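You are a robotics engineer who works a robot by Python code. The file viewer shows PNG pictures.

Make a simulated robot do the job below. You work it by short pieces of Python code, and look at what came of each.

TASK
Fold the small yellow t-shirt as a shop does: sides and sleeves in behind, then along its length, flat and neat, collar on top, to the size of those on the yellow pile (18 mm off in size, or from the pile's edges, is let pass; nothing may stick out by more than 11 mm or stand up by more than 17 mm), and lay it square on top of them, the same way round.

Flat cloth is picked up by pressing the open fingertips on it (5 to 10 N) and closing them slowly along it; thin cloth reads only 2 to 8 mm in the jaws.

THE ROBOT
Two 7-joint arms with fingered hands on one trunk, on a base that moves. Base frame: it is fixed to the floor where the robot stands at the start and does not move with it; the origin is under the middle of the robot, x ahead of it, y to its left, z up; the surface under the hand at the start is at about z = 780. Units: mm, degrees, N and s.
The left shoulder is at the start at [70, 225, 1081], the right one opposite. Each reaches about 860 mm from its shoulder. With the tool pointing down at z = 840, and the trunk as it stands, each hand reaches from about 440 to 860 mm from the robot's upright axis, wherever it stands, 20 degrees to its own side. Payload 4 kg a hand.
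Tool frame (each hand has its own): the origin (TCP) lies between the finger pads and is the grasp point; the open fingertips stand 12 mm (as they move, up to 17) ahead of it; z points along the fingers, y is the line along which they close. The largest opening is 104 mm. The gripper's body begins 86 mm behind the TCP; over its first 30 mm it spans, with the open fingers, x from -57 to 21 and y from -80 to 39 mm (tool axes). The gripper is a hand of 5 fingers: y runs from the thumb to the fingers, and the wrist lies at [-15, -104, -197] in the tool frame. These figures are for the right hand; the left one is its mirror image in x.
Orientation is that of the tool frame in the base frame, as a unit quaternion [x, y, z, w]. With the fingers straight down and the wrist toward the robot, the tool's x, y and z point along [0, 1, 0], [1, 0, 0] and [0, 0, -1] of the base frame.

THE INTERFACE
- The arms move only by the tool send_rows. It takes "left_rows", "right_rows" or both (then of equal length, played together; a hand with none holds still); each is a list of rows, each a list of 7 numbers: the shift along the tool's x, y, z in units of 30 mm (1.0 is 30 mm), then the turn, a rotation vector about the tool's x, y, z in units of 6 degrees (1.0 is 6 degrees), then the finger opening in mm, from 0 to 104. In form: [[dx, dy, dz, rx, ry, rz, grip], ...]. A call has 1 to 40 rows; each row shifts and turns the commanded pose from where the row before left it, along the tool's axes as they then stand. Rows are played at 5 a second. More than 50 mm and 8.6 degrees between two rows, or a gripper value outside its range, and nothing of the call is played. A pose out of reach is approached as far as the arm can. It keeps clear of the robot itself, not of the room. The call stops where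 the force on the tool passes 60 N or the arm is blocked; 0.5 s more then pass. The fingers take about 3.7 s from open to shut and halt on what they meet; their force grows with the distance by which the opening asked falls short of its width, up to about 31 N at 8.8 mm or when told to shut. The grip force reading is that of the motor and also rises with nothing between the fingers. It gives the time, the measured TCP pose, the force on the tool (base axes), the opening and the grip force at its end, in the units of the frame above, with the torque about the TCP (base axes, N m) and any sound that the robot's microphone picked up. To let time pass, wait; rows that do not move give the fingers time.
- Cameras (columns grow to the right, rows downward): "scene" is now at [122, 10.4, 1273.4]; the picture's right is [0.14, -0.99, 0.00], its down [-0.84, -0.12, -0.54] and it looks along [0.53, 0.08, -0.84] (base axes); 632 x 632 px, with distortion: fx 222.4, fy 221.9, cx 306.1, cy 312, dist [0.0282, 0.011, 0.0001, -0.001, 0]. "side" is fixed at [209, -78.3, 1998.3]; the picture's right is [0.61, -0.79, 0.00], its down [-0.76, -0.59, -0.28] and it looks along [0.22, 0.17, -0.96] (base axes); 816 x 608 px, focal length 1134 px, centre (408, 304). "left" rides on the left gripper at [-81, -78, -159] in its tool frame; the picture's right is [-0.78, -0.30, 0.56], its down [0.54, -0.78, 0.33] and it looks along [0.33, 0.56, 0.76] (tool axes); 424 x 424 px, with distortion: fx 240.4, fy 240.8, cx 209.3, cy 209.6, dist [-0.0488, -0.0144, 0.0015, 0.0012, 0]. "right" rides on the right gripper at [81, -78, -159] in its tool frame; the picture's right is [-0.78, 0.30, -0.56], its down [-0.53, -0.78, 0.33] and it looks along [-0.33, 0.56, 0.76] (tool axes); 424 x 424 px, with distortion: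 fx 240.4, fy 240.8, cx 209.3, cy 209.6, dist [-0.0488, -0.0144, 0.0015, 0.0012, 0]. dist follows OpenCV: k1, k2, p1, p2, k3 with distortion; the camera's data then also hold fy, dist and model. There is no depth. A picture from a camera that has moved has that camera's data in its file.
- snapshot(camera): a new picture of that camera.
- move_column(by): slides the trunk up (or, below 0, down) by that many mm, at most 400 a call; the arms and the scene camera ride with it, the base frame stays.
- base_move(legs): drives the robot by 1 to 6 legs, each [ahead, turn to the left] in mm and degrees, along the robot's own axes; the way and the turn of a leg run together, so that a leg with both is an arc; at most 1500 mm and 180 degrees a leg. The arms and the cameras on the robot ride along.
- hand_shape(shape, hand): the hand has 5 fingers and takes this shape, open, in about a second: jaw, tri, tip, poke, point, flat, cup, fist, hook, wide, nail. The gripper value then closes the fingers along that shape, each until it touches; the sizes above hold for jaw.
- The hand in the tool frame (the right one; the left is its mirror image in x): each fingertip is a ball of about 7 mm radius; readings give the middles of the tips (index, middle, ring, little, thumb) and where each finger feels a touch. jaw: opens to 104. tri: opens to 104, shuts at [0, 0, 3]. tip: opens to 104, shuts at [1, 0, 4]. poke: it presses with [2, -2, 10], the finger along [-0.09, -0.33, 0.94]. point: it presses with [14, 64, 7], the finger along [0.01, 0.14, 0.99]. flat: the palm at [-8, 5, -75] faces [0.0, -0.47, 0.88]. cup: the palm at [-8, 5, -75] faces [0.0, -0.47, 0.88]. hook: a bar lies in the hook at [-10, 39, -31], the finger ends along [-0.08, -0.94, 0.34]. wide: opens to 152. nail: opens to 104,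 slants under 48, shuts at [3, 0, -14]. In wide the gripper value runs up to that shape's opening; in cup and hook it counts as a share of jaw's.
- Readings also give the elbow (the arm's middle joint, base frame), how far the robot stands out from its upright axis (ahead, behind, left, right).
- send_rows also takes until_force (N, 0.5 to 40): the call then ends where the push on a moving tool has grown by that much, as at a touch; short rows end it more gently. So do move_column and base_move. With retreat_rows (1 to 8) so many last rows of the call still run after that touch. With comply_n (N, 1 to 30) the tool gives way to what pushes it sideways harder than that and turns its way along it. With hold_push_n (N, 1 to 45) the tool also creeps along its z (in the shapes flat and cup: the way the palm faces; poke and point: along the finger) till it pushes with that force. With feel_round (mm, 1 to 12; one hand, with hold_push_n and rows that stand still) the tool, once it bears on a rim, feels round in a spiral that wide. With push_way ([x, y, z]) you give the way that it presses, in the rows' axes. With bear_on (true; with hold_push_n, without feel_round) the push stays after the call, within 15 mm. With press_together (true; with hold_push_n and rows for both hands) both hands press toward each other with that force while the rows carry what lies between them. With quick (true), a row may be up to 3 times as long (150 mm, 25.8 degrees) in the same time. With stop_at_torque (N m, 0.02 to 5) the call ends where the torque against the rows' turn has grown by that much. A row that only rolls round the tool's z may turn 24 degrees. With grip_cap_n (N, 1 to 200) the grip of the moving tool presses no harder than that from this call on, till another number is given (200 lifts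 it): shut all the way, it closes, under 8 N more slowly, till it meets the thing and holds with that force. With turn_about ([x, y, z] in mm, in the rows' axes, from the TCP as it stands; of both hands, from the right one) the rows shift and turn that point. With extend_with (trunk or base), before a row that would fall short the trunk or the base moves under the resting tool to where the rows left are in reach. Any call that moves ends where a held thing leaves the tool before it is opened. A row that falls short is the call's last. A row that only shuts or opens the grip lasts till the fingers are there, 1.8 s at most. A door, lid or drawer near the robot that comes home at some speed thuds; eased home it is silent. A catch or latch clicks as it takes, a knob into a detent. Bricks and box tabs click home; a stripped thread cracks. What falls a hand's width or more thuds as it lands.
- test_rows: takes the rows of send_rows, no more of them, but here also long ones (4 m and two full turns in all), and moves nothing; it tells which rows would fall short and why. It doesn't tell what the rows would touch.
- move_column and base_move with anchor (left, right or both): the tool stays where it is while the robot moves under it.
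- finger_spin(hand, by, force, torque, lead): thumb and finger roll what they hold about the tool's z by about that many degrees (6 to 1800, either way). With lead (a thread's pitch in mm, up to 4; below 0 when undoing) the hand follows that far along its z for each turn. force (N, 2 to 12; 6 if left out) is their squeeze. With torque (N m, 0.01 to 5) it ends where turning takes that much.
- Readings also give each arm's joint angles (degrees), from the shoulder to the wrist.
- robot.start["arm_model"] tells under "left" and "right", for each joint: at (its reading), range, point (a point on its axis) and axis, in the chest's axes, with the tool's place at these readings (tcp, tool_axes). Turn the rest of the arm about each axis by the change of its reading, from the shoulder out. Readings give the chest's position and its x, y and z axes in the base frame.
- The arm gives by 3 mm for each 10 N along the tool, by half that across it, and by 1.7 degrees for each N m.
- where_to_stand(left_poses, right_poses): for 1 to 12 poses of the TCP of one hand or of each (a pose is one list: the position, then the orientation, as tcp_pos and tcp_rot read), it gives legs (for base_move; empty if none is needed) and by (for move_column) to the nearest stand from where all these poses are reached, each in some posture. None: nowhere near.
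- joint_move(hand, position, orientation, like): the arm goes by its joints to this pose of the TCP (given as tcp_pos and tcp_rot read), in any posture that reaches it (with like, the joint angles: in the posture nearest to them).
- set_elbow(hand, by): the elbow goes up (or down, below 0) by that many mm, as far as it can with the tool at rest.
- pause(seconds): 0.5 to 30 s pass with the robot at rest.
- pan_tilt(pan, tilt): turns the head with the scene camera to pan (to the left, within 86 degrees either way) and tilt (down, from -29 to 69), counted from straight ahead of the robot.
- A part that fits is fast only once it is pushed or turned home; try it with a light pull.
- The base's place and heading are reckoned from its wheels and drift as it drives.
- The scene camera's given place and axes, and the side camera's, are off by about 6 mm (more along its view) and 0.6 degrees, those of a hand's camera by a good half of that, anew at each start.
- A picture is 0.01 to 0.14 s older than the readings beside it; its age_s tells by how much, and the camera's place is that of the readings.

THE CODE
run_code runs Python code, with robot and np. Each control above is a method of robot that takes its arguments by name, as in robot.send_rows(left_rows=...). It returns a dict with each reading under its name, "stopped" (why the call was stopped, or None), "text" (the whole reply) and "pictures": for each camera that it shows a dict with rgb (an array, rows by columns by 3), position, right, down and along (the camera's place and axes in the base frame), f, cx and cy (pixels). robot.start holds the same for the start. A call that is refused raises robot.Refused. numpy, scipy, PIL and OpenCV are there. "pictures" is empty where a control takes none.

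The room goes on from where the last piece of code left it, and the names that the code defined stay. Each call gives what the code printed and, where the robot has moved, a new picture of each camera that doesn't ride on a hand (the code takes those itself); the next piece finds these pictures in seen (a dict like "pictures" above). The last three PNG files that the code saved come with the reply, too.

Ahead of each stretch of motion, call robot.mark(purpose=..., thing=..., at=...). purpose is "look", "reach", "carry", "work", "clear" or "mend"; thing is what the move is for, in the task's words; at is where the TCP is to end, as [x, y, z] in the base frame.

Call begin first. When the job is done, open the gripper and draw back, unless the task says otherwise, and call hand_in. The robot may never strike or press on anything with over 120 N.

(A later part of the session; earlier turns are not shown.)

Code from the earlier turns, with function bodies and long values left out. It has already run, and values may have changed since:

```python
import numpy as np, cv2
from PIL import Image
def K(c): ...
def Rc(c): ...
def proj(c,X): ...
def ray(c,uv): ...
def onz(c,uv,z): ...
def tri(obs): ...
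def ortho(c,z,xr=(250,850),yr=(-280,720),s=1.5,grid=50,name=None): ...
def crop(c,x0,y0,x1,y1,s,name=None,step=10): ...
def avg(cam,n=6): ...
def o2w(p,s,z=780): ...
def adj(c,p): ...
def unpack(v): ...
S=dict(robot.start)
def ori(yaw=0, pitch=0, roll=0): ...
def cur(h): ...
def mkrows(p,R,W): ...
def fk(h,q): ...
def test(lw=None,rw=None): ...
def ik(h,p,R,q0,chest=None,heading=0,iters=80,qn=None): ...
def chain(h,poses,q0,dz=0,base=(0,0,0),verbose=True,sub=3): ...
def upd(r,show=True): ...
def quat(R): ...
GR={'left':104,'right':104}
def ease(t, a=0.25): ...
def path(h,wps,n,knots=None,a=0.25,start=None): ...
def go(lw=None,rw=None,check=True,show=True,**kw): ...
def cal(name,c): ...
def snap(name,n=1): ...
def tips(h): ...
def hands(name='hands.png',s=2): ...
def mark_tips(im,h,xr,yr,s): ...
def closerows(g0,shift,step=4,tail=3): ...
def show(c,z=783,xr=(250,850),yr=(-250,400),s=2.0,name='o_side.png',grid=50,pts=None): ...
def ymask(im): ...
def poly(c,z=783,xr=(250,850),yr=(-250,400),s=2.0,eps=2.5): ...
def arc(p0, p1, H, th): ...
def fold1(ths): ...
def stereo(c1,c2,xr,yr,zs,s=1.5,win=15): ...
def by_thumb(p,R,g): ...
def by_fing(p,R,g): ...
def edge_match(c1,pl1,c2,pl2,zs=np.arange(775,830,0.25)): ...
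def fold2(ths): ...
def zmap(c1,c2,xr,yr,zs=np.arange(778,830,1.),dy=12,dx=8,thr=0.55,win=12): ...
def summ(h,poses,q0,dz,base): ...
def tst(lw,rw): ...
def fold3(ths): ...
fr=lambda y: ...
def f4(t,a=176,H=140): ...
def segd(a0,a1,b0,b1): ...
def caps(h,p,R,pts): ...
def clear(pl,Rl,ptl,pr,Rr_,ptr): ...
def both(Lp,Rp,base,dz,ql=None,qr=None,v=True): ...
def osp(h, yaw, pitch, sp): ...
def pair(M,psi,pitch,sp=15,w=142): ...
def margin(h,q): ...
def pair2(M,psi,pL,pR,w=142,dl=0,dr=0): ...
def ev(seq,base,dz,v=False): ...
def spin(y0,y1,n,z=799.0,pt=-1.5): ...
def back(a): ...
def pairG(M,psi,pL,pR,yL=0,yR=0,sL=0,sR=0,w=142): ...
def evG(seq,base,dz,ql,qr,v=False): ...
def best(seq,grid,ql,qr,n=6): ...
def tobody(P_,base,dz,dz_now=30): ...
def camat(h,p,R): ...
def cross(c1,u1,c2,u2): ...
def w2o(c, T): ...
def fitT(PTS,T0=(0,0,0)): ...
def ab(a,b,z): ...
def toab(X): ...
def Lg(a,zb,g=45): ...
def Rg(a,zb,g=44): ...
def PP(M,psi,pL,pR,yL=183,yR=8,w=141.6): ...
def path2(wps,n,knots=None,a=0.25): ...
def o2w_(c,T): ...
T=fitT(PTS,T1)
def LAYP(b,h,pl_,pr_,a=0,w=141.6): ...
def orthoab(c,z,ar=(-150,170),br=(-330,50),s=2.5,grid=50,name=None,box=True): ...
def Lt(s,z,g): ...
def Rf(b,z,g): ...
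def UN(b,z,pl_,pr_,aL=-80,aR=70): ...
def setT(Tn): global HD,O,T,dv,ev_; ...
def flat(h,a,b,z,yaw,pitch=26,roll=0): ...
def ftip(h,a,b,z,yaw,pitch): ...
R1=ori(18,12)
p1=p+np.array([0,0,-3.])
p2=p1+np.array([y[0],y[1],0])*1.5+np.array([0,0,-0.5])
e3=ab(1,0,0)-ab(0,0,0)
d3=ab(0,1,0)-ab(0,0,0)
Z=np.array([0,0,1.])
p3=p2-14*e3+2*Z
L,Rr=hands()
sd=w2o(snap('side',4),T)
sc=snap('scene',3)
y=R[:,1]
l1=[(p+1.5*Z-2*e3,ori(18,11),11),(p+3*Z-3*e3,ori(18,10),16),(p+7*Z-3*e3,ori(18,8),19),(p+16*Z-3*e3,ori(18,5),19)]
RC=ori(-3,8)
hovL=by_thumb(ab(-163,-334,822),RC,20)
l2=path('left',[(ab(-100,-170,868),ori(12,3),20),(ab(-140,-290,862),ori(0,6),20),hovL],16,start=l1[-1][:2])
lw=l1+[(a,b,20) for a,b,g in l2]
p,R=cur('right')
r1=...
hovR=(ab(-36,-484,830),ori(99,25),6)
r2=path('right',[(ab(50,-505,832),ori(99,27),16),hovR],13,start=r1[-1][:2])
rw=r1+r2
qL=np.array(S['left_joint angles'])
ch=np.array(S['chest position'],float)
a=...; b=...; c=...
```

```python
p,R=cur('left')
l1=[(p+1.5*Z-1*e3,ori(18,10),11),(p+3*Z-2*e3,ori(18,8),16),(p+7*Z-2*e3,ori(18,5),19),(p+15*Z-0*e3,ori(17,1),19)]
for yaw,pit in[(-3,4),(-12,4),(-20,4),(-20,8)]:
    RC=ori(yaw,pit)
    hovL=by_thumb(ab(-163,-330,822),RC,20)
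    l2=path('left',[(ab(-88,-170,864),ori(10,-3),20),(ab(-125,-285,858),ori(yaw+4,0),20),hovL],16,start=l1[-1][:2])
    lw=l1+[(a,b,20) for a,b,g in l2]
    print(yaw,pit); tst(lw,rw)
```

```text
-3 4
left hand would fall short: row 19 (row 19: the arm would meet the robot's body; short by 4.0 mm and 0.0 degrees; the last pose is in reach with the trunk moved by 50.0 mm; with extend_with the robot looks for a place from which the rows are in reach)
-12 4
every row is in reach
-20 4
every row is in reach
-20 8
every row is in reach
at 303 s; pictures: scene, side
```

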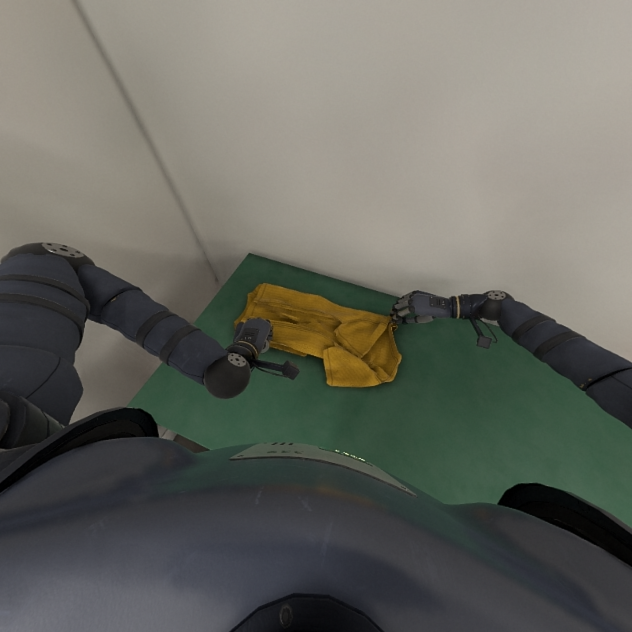

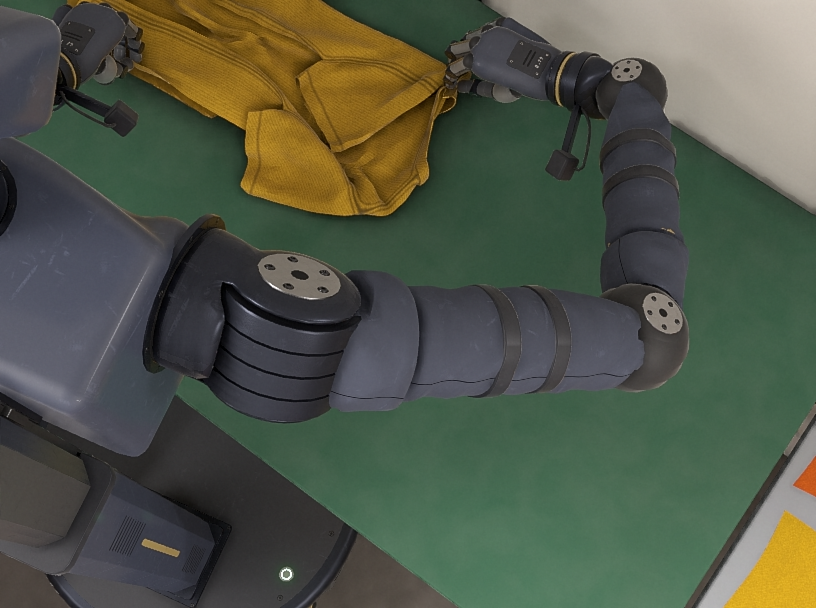

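```python
RC=ori(-16,6)
hovL=by_thumb(ab(-163,-330,824),RC,20)
l2=path('left',[(ab(-88,-170,864),ori(10,-3),20),(ab(-125,-285,858),ori(-12,0),20),hovL],16,start=l1[-1][:2])
lw=l1+[(a,b,20) for a,b,g in l2]
robot.mark(purpose='reach',thing='near sleeve of the yellow t-shirt',at=[float(x) for x in hovL[0]])
go(lw=lw,rw=rw)
L,Rr=hands()
sd=w2o(snap('side',4),T); sc=snap('scene',3)
orthoab(sd,792,ar=(-220,220),br=(-540,50),s=2,name='o1.png')
```

```text
t 307.6 stopped: None chest [203.5, 327.3, 1183.6]
   left [491.9, 333.4, 824.7] [-0.9, 2.0, 0.7] 20.0 0.1 [69.7, 7.5, -117.4, 132.0, 13.8, -92.4, 103.5]
   right [628.8, 204.5, 830.0] [0.0, -0.1, -0.8] 6.2 0.1 [32.1, 73.7, -62.8, 105.3, 140.5, -47.0, -97.6]
at 308 s; pictures: scene, side, hands.png, o1.png
```

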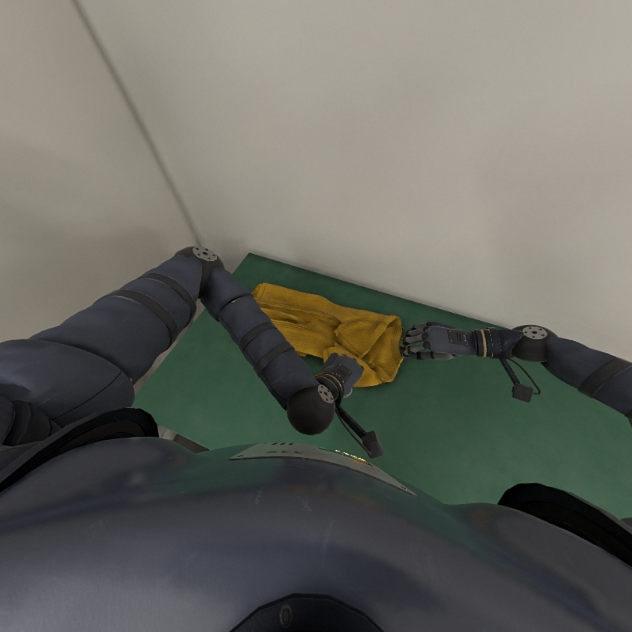

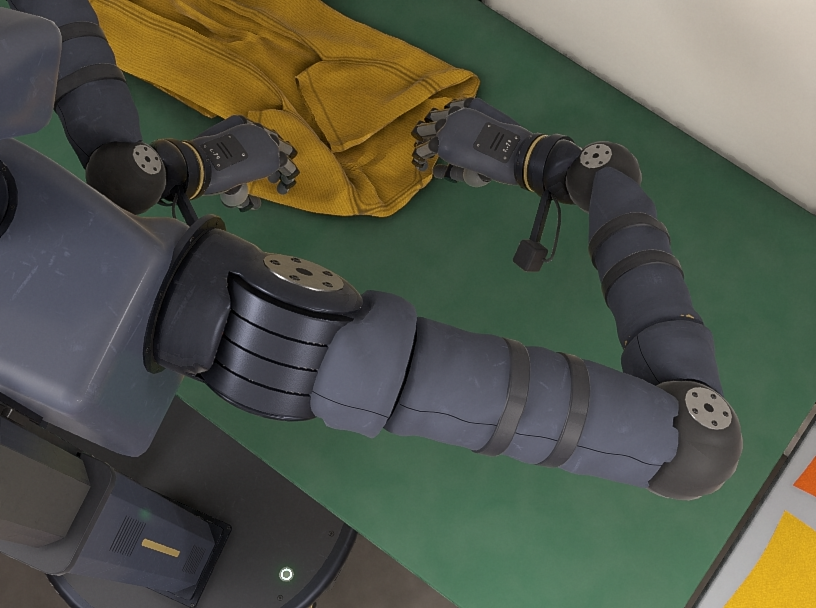

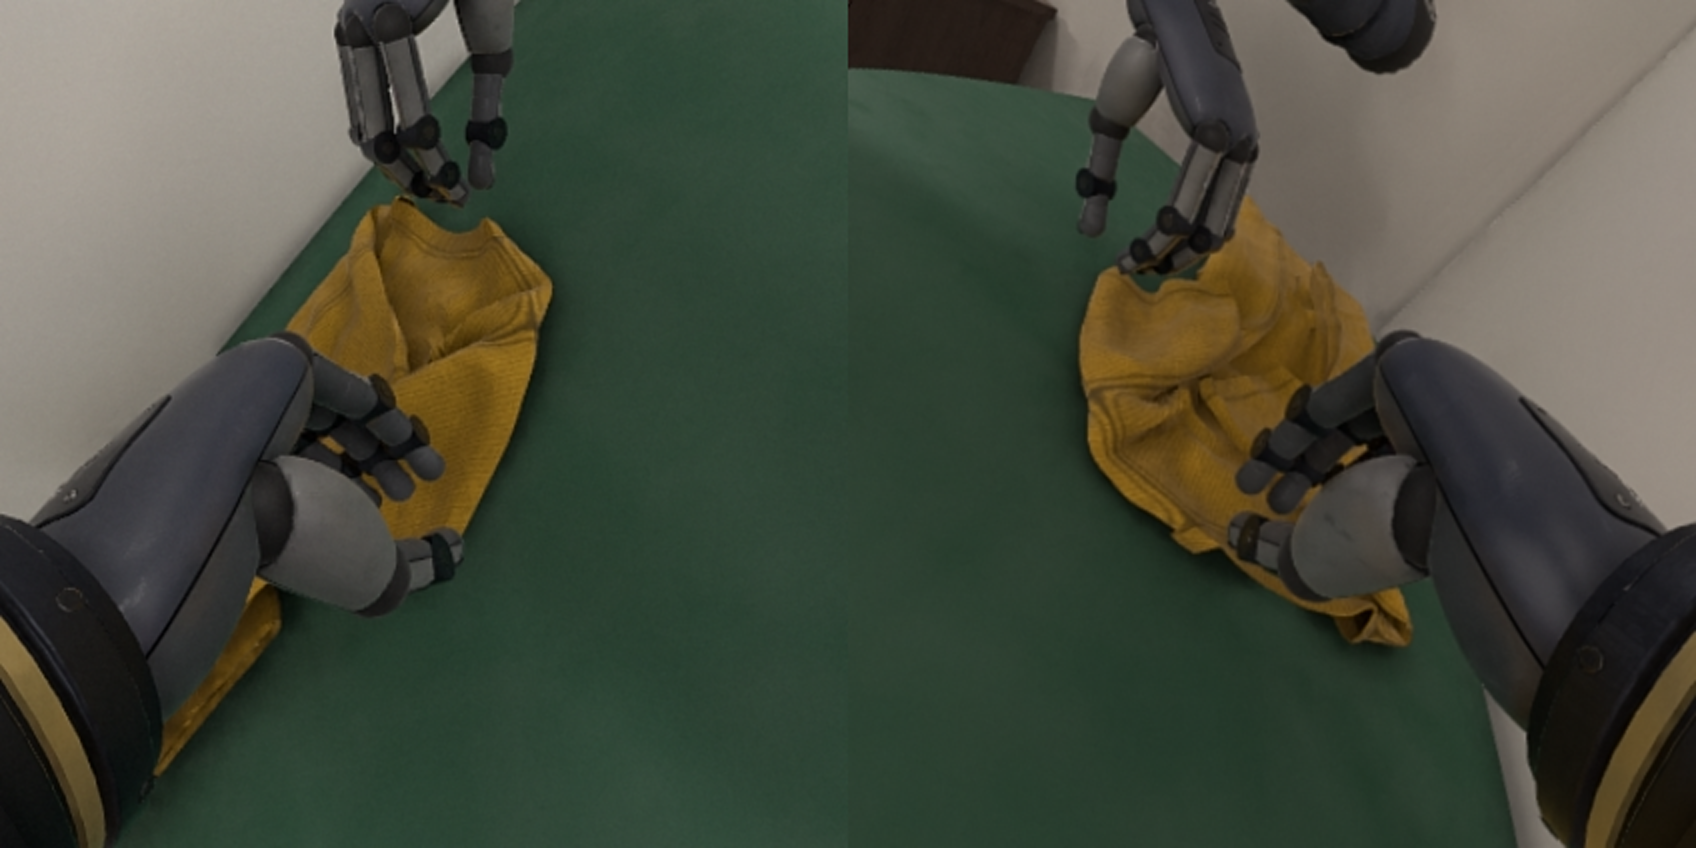

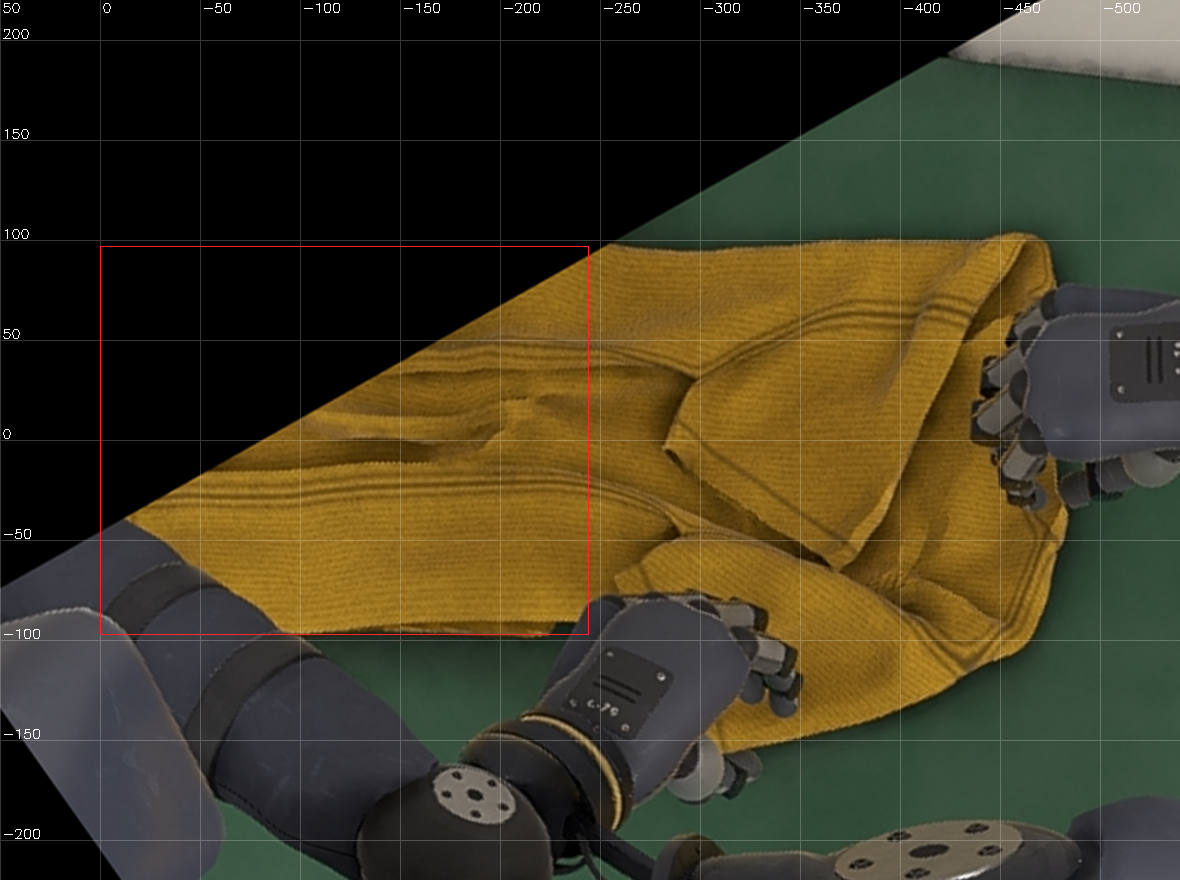

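```python
crop(L,130,80,300,290,5.5,'l.png',10)
crop(Rr,100,110,300,340,5,'r.png',10)
a=orthoab(L,787,ar=(-200,130),br=(-520,-250),s=2.6)
b=orthoab(sd,787,ar=(-200,130),br=(-520,-250),s=2.6)
Image.fromarray(np.hstack([a,b])).save('o1.png')
```

```text
at 308 s; pictures: l.png, r.png, o1.png
```

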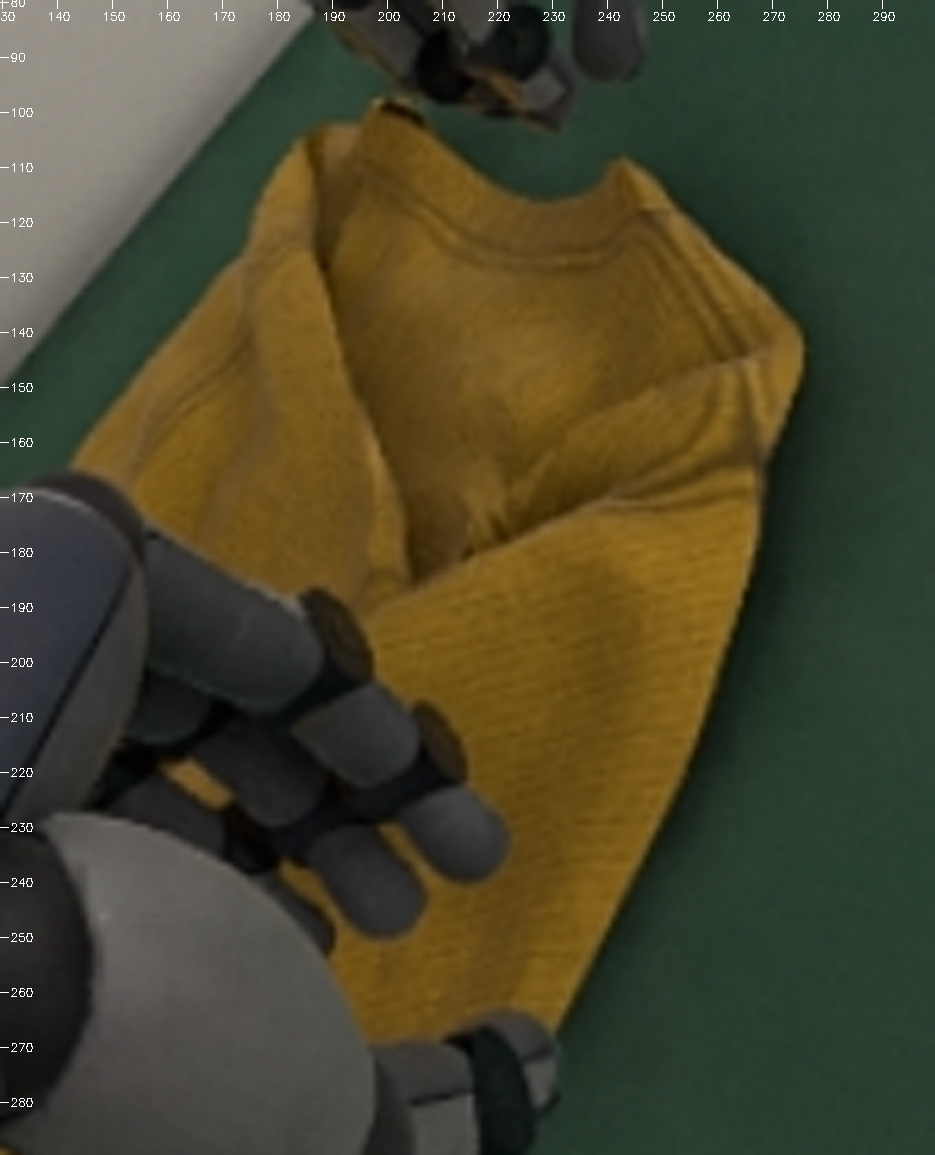

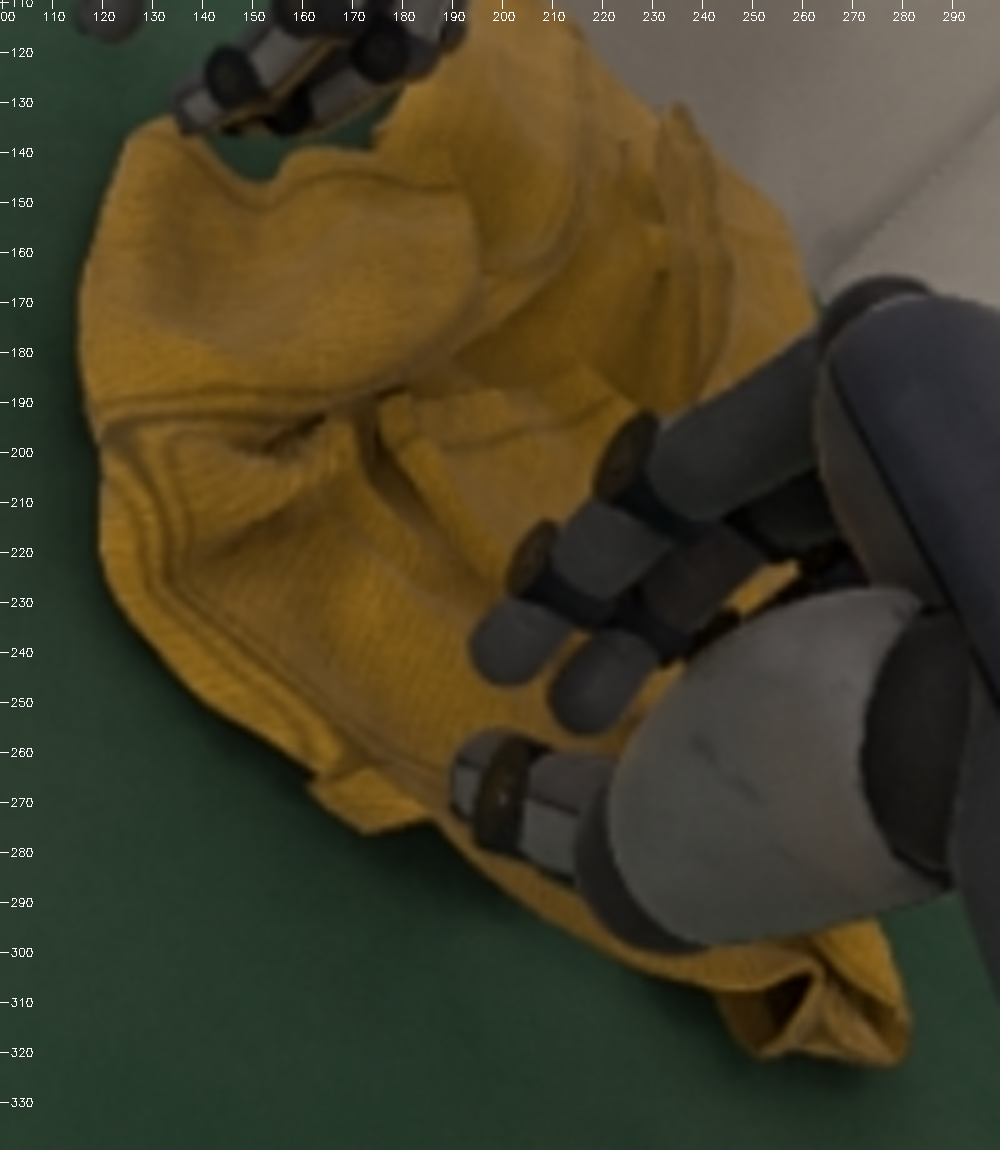

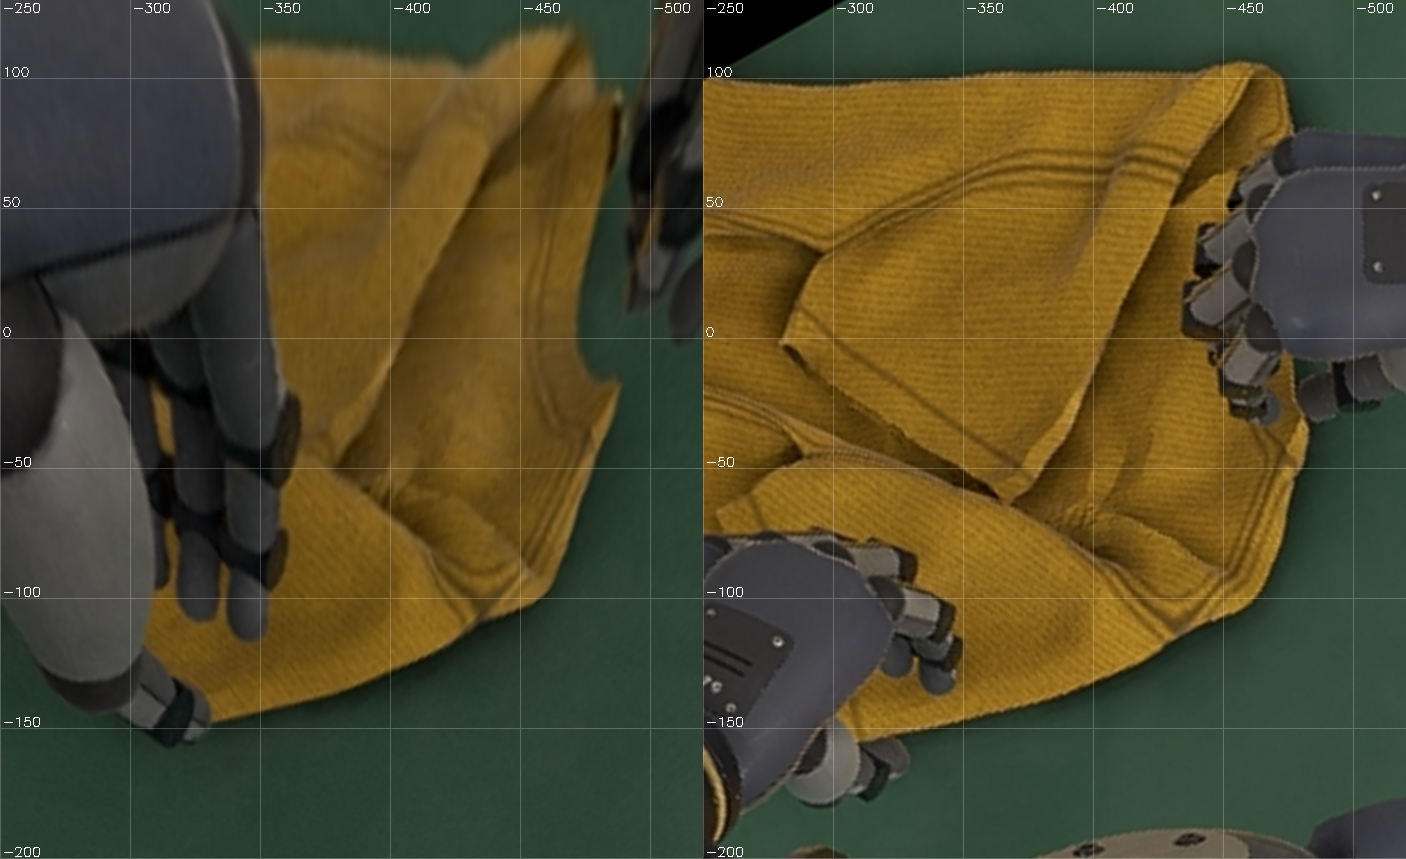

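```python
RP=ori(99,28)
def by_poke(p,R): return (np.array(p,float)-R@np.array([2,-2,10.]),R,GR['right'])
wr=by_poke(ab(-45,-471,792),RP)
robot.mark(purpose='reach',thing='near shoulder of the yellow t-shirt',at=[float(x) for x in wr[0]])
upd(robot.hand_shape(shape='poke',hand='right'))
print(S['right_fingertips'],S['right_opening'])
GR['right']=float(S['right_opening'])
print([np.round(toab(t)) for t in tips('right')])
L,Rr=hands()
```

```text
t 309.2 stopped: None chest [203.5, 327.1, 1183.6]
   left [492.0, 333.4, 824.9] [-1.0, 2.0, 0.8] 20.0 0.1 [69.7, 7.5, -117.4, 132.1, 13.8, -92.4, 103.5]
   right [629.0, 204.4, 830.0] [0.0, -0.4, -0.8] 0.0 0.0 [32.1, 73.7, -62.8, 105.2, 140.5, -47.0, -97.6]
[[2.2, 4.1, 3.8], [-8.9, -2.9, -42.5], [-25.2, -7.6, -51.5], [-38.8, -8.9, -54.4], [11.4, 0.2, -38.7]] 0.0
[array([[ -38., -478.,  828.]]), array([[ -27., -504.,  867.]]), array([[ -11., -512.,  873.]]), array([[   3., -515.,  876.]]), array([[ -47., -500.,  865.]])]
at 309 s; pictures: scene, side, hands.png
```

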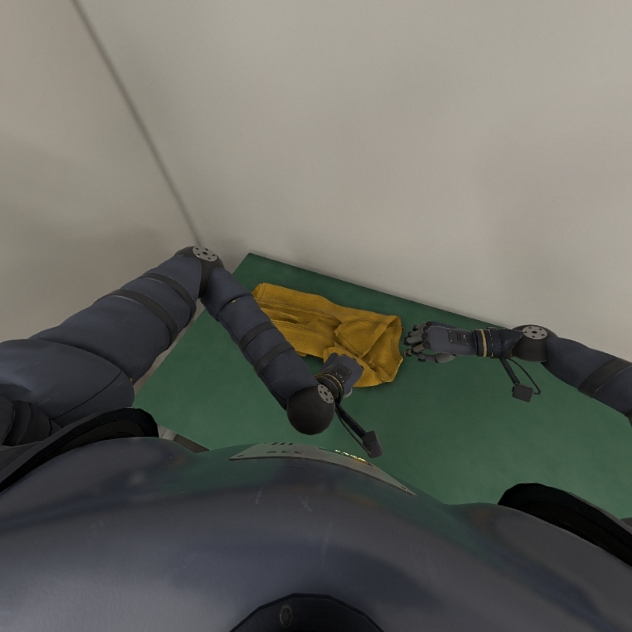

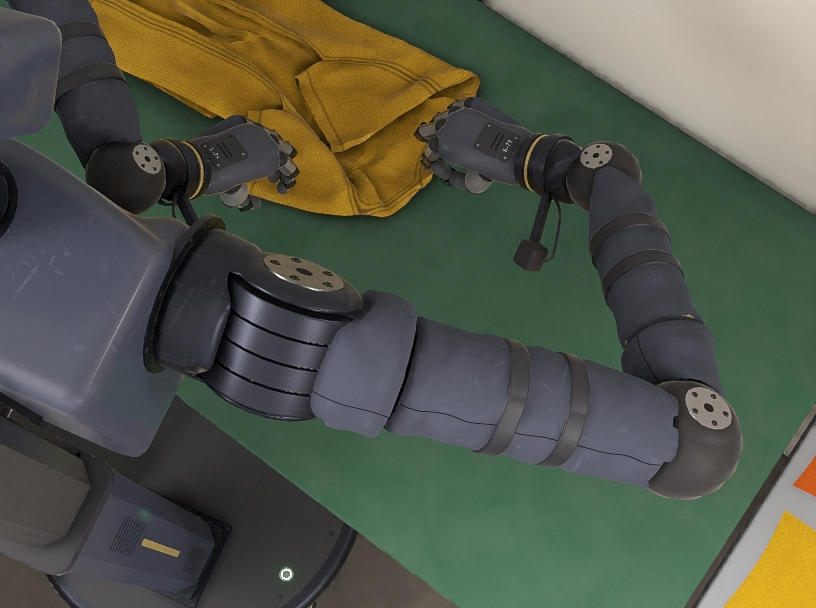

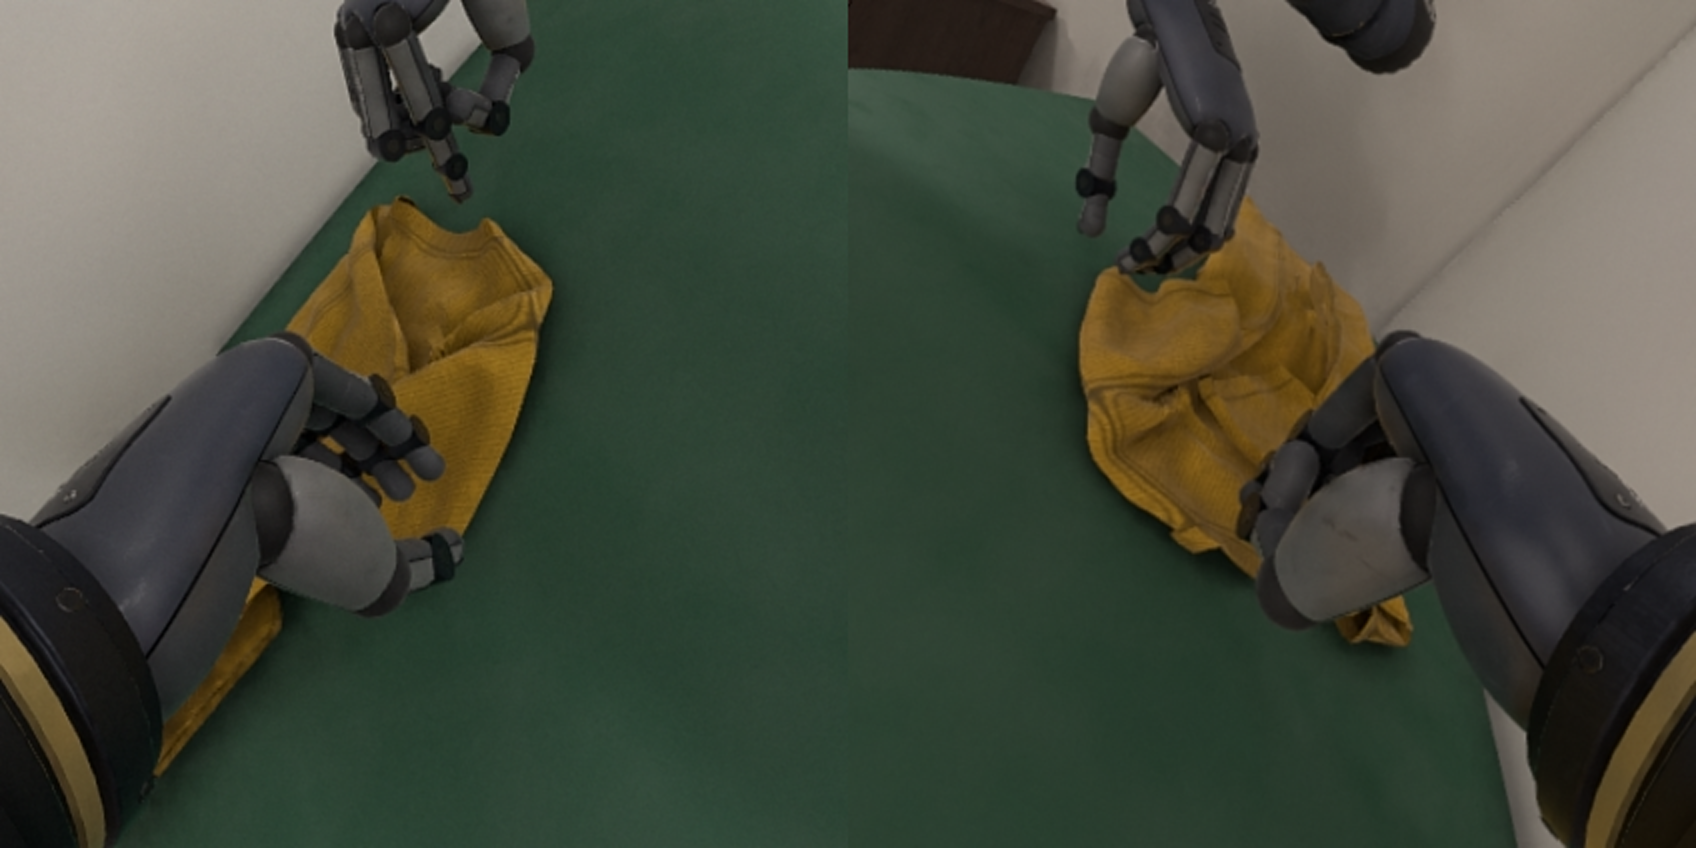

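```python
def by_poke(p,R): return (np.array(p,float)-R@np.array([2.2,4.1,3.8]),R,0)
GR['right']=0
wr=by_poke(ab(-46,-468,792),RP)
RC=ori(-16,6)
wl=by_thumb(ab(-161,-330,789.5),RC,20)
robot.mark(purpose='reach',thing='near sleeve of the yellow t-shirt',at=[float(x) for x in wl[0]])
go(lw=path('left',[wl],6),rw=path('right',[(wr[0]+np.array([0,0,14.]),RP,0),wr],6))
L,Rr=hands()
print([np.round(toab(t)) for t in tips('left')]); print([np.round(toab(t)) for t in tips('right')])
sd=w2o(snap('side',4),T)
orthoab(sd,787,ar=(-200,130),br=(-520,-250),s=3,name='o1.png')
```

```text
t 310.9 stopped: None chest [203.6, 327.1, 1184.3]
   left [499.3, 332.6, 794.8] [-1.8, 0.1, 2.3] 20.0 0.0 [61.3, 10.7, -116.4, 127.5, 5.4, -90.3, 97.1]
   right [619.0, 212.5, 793.3] [-0.5, -0.7, -0.3] 0.0 0.1 [27.5, 69.6, -63.2, 100.7, 143.6, -46.6, -104.9]
[array([[-132., -350.,  793.]]), array([[-125., -335.,  794.]]), array([[-118., -320.,  796.]]), array([[-112., -307.,  809.]]), array([[-161., -330.,  789.]])]
[array([[ -46., -472.,  791.]]), array([[ -35., -499.,  833.]]), array([[ -19., -506.,  839.]]), array([[  -6., -511.,  844.]]), array([[ -50., -496.,  829.]])]
at 311 s; pictures: scene, side, hands.png, o1.png
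```

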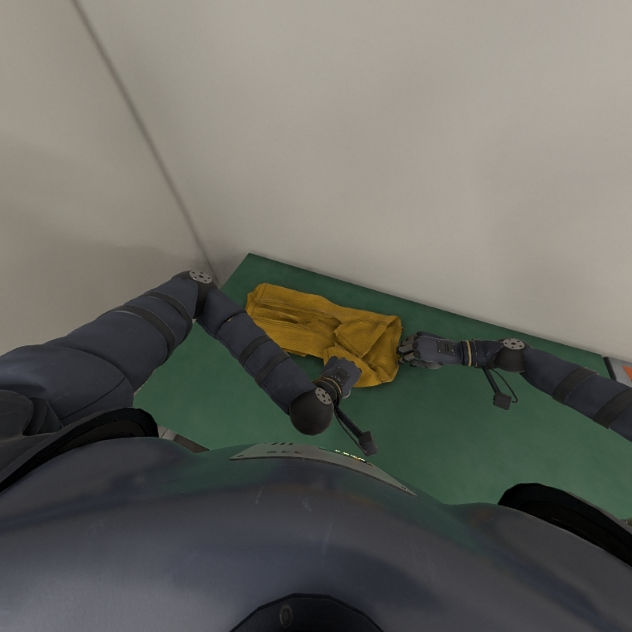

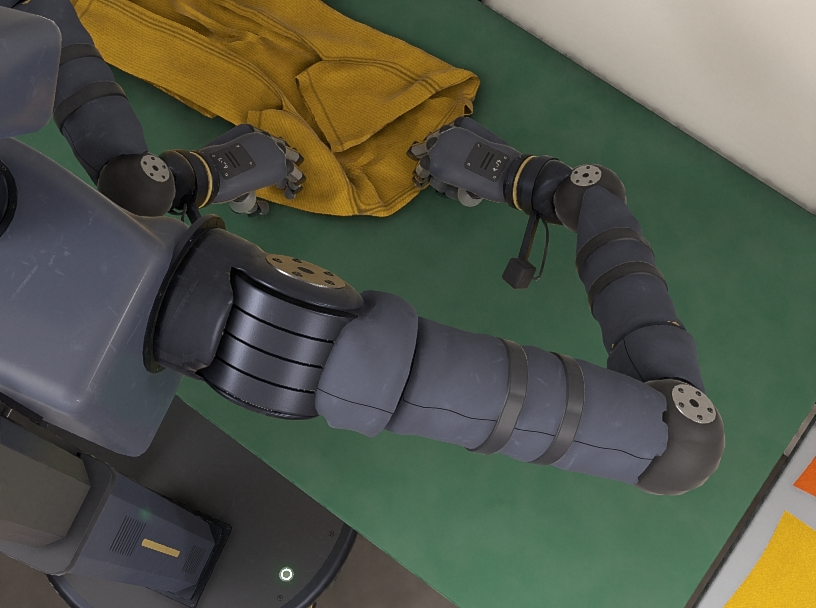

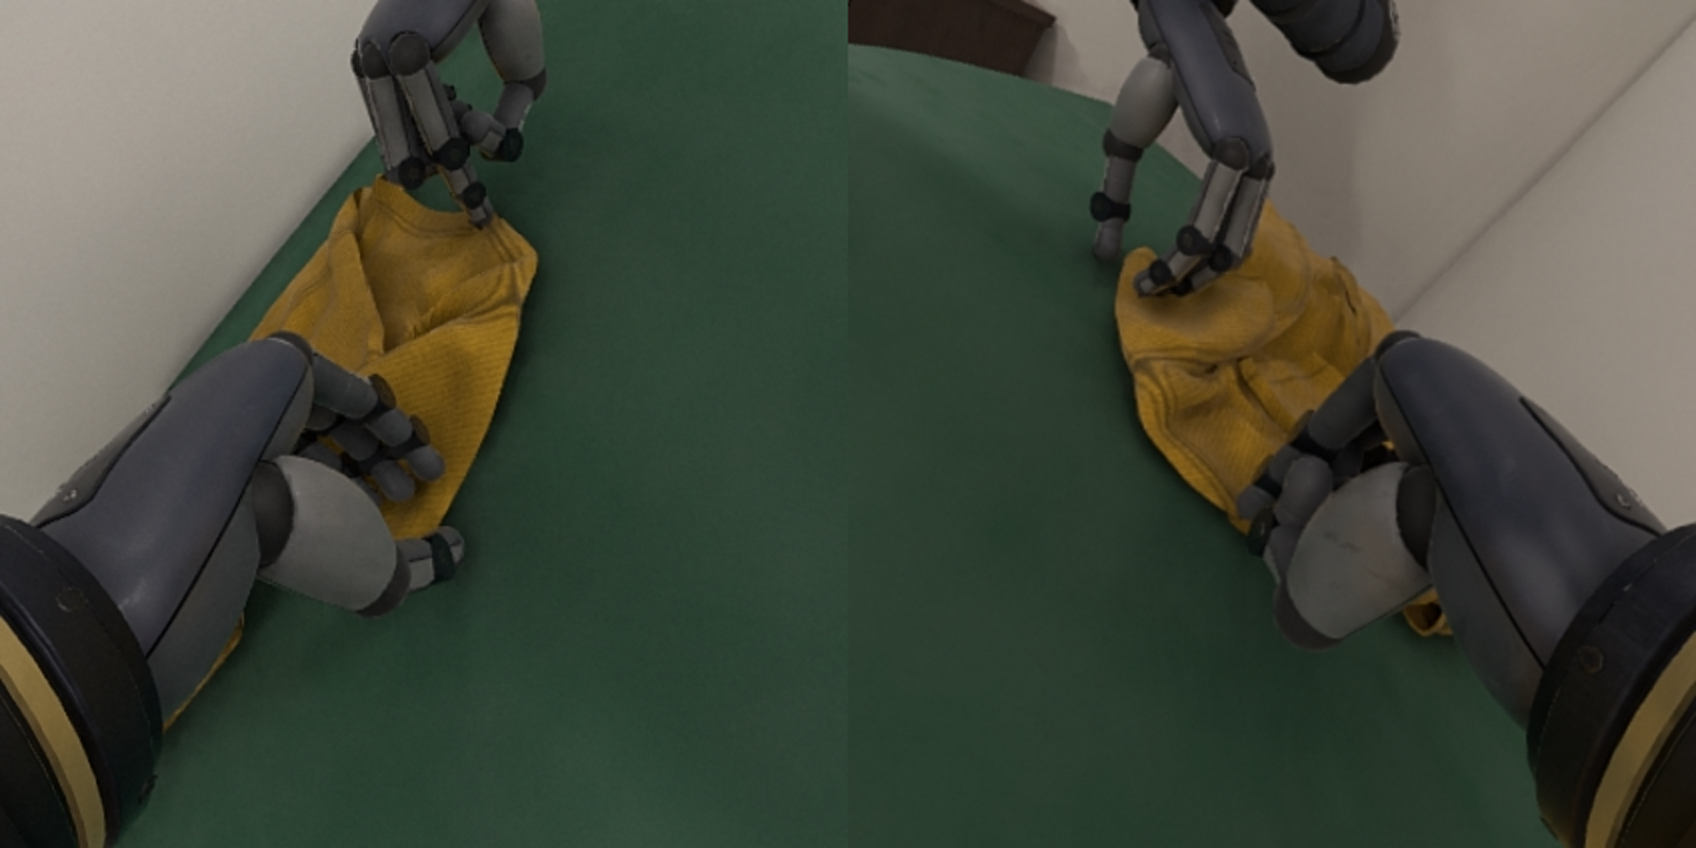

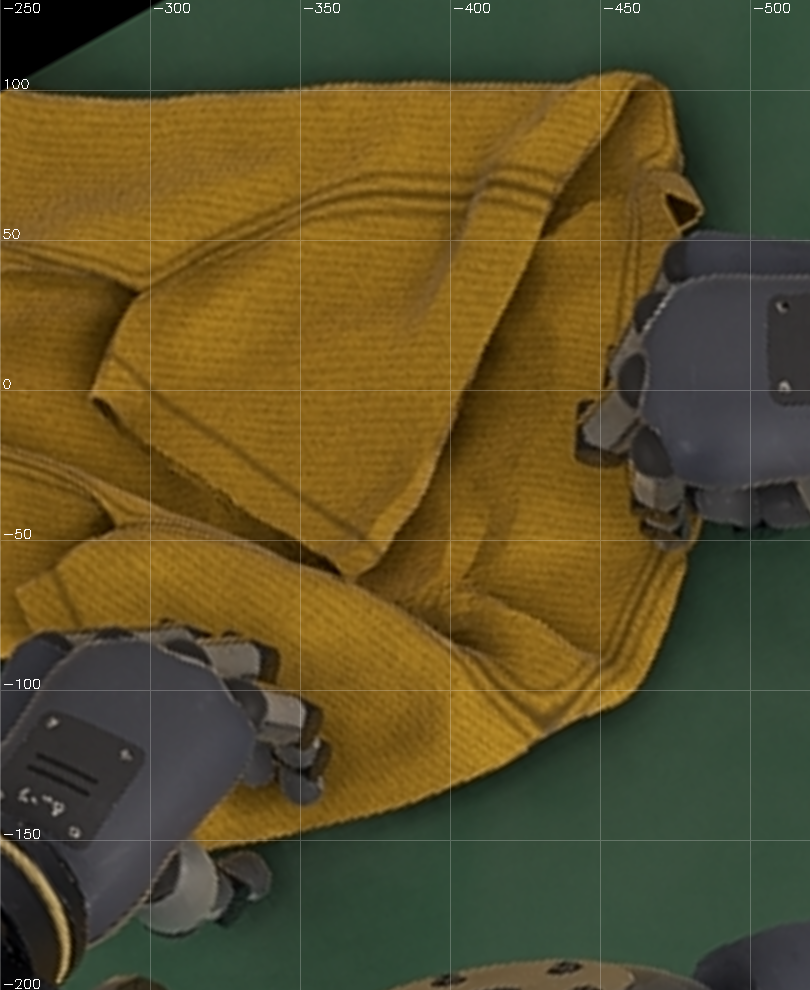

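```python
p,R=cur('left'); R1=ori(-16,4); y=R1[:,1]; yh=np.array([y[0],y[1],0])
p1=p-2*Z+2*yh; p2=p1-1*yh-0.5*Z
lw=[(p1,R1,20)]+[(p1+(p2-p1)*k/5,R1,20-4*k) for k in range(1,6)]+[(p2,R1,0)]*2
pr,Rr_=cur('right')
rw=[(pr-1*Z,Rr_,0),(pr-2*Z,Rr_,0)]+[(pr-2.5*Z,Rr_,0)]*6
robot.mark(purpose='reach',thing='near sleeve of the yellow t-shirt',at=[float(x) for x in p2])
go(lw=lw,rw=rw,grip_cap_n=15)
w=(ab(-140,-341,822),ori(-18,3),0)
robot.mark(purpose='work',thing='near sleeve of the yellow t-shirt',at=[float(x) for x in w[0]])
go(lw=path('left',[w],4))
L,Rr=hands()
print(S['left_fingertips'])
```

```text
t 313.9 stopped: stopped in row 8 (left hand): the held thing left the tool; the commanded pose is now the measured one chest [203.4, 327.2, 1184.3]
   left [500.5, 332.0, 793.1] [-0.8, 0.0, 3.0] 0.0 0.0 [61.6, 10.8, -114.8, 126.7, 9.0, -88.8, 96.0]
   right [619.2, 212.3, 791.5] [-1.3, -0.2, -0.9] 0.0 0.1 [27.4, 69.4, -63.1, 100.3, 143.6, -46.7, -105.1]
t 315.2 stopped: None chest [203.5, 327.3, 1184.3]
   left [504.0, 329.9, 822.2] [-0.6, 0.9, 1.5] 0.0 3.0 [64.3, 11.0, -110.6, 129.5, 14.7, -89.7, 92.8]
   right [619.2, 212.4, 791.5] [-1.3, -0.5, -0.8] 0.0 0.0 [27.4, 69.4, -63.1, 100.3, 143.6, -46.7, -105.1]
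[[-5.9, 3.5, 3.6], [11.3, 3.4, 3.9], [26.9, 3.7, -0.6], [42.2, 4.8, -11.4], [2.7, -0.9, 2.8]]
at 316 s; pictures: scene, side, hands.png
```

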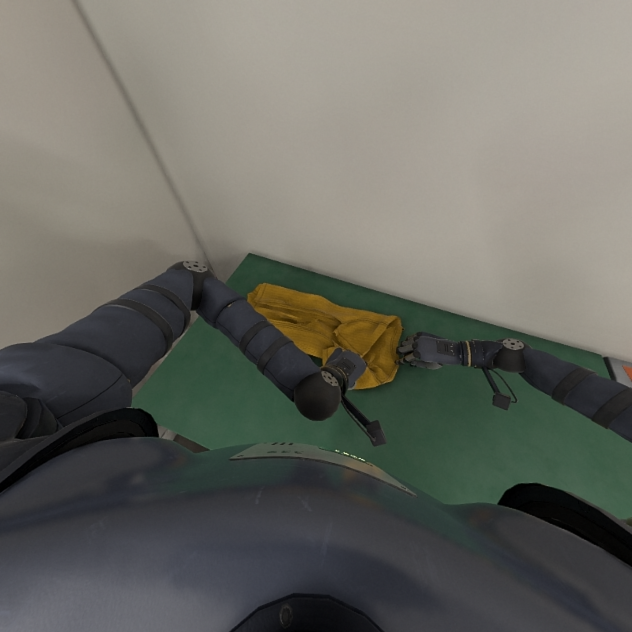

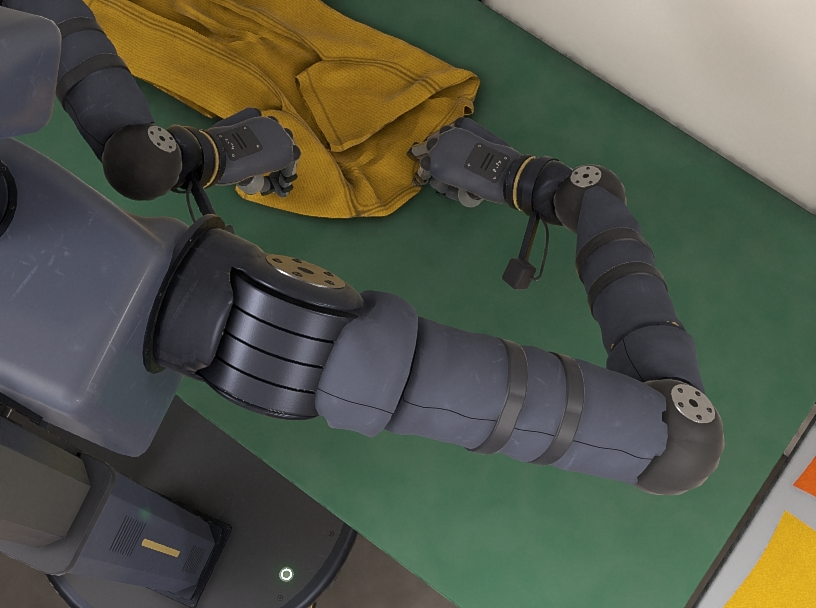

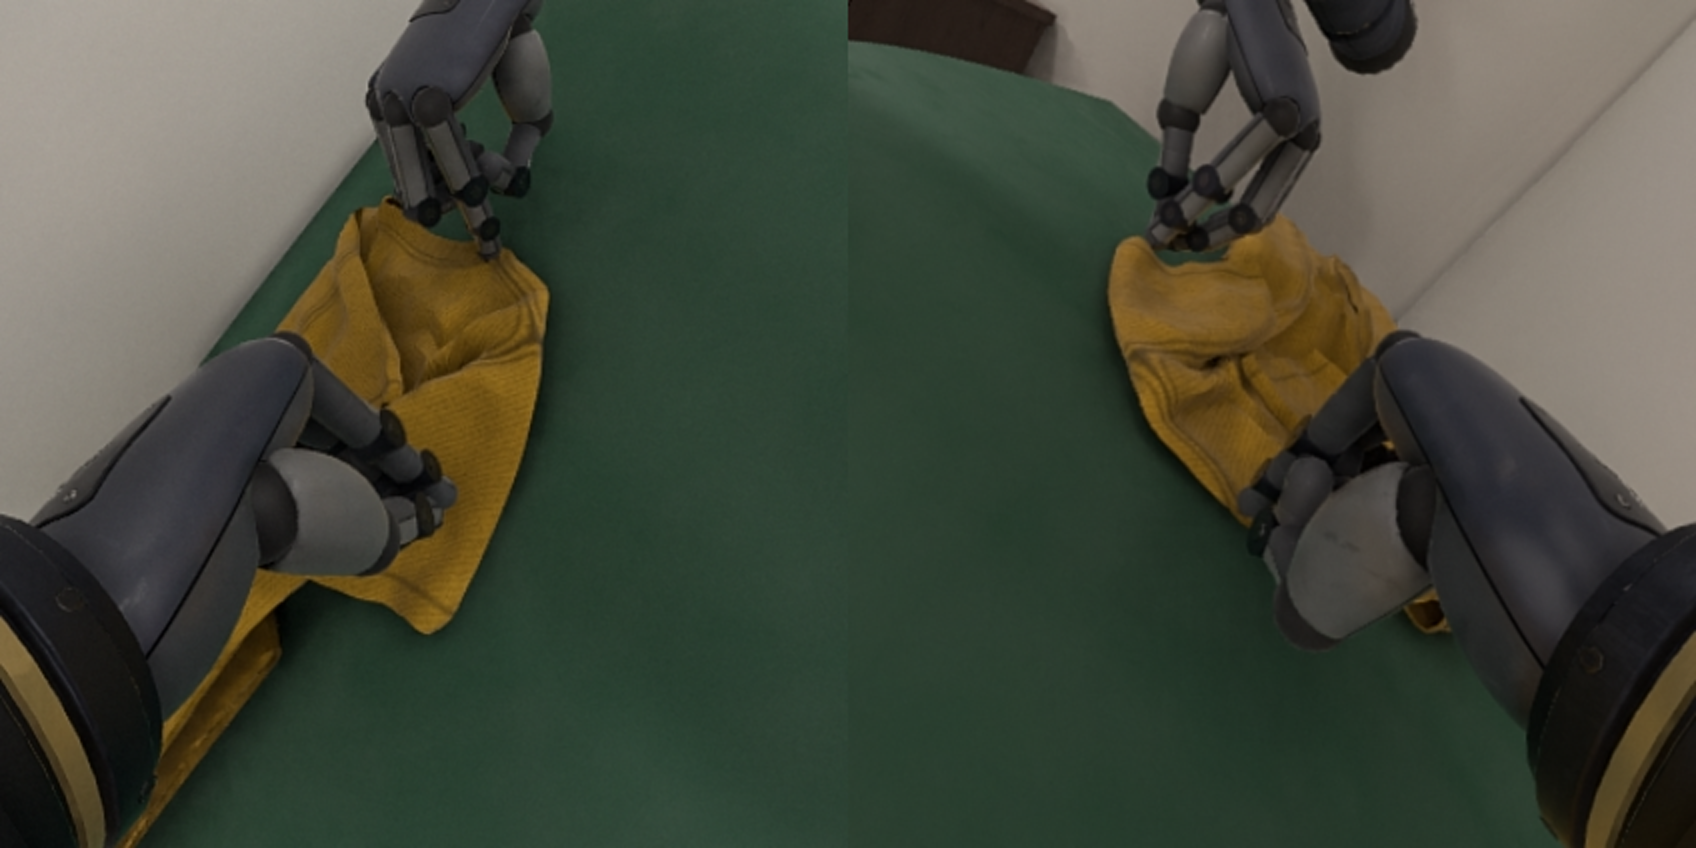

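```python
sd=w2o(snap('side',4),T)
a=orthoab(L,786,ar=(-200,0),br=(-480,-240),s=3)
b=orthoab(sd,786,ar=(-200,0),br=(-480,-240),s=3)
Image.fromarray(np.hstack([a,b])).save('o1.png')
print([np.round(toab(t),1) for t in tips('right')], S['right_contact_force'], S.get('right_touch'))
```

```text
[array([[ -47.1, -471.1,  790. ]]), array([[ -34.9, -499.6,  830.9]]), array([[ -18.6, -505.9,  836.8]]), array([[  -5.6, -511.3,  842.1]]), array([[ -50.2, -495.9,  826.8]])] [-1.3, -0.5, -0.8] [None, [-11.8, 35.0, -0.5], None, None, None]
at 316 s; pictures: o1.png
```

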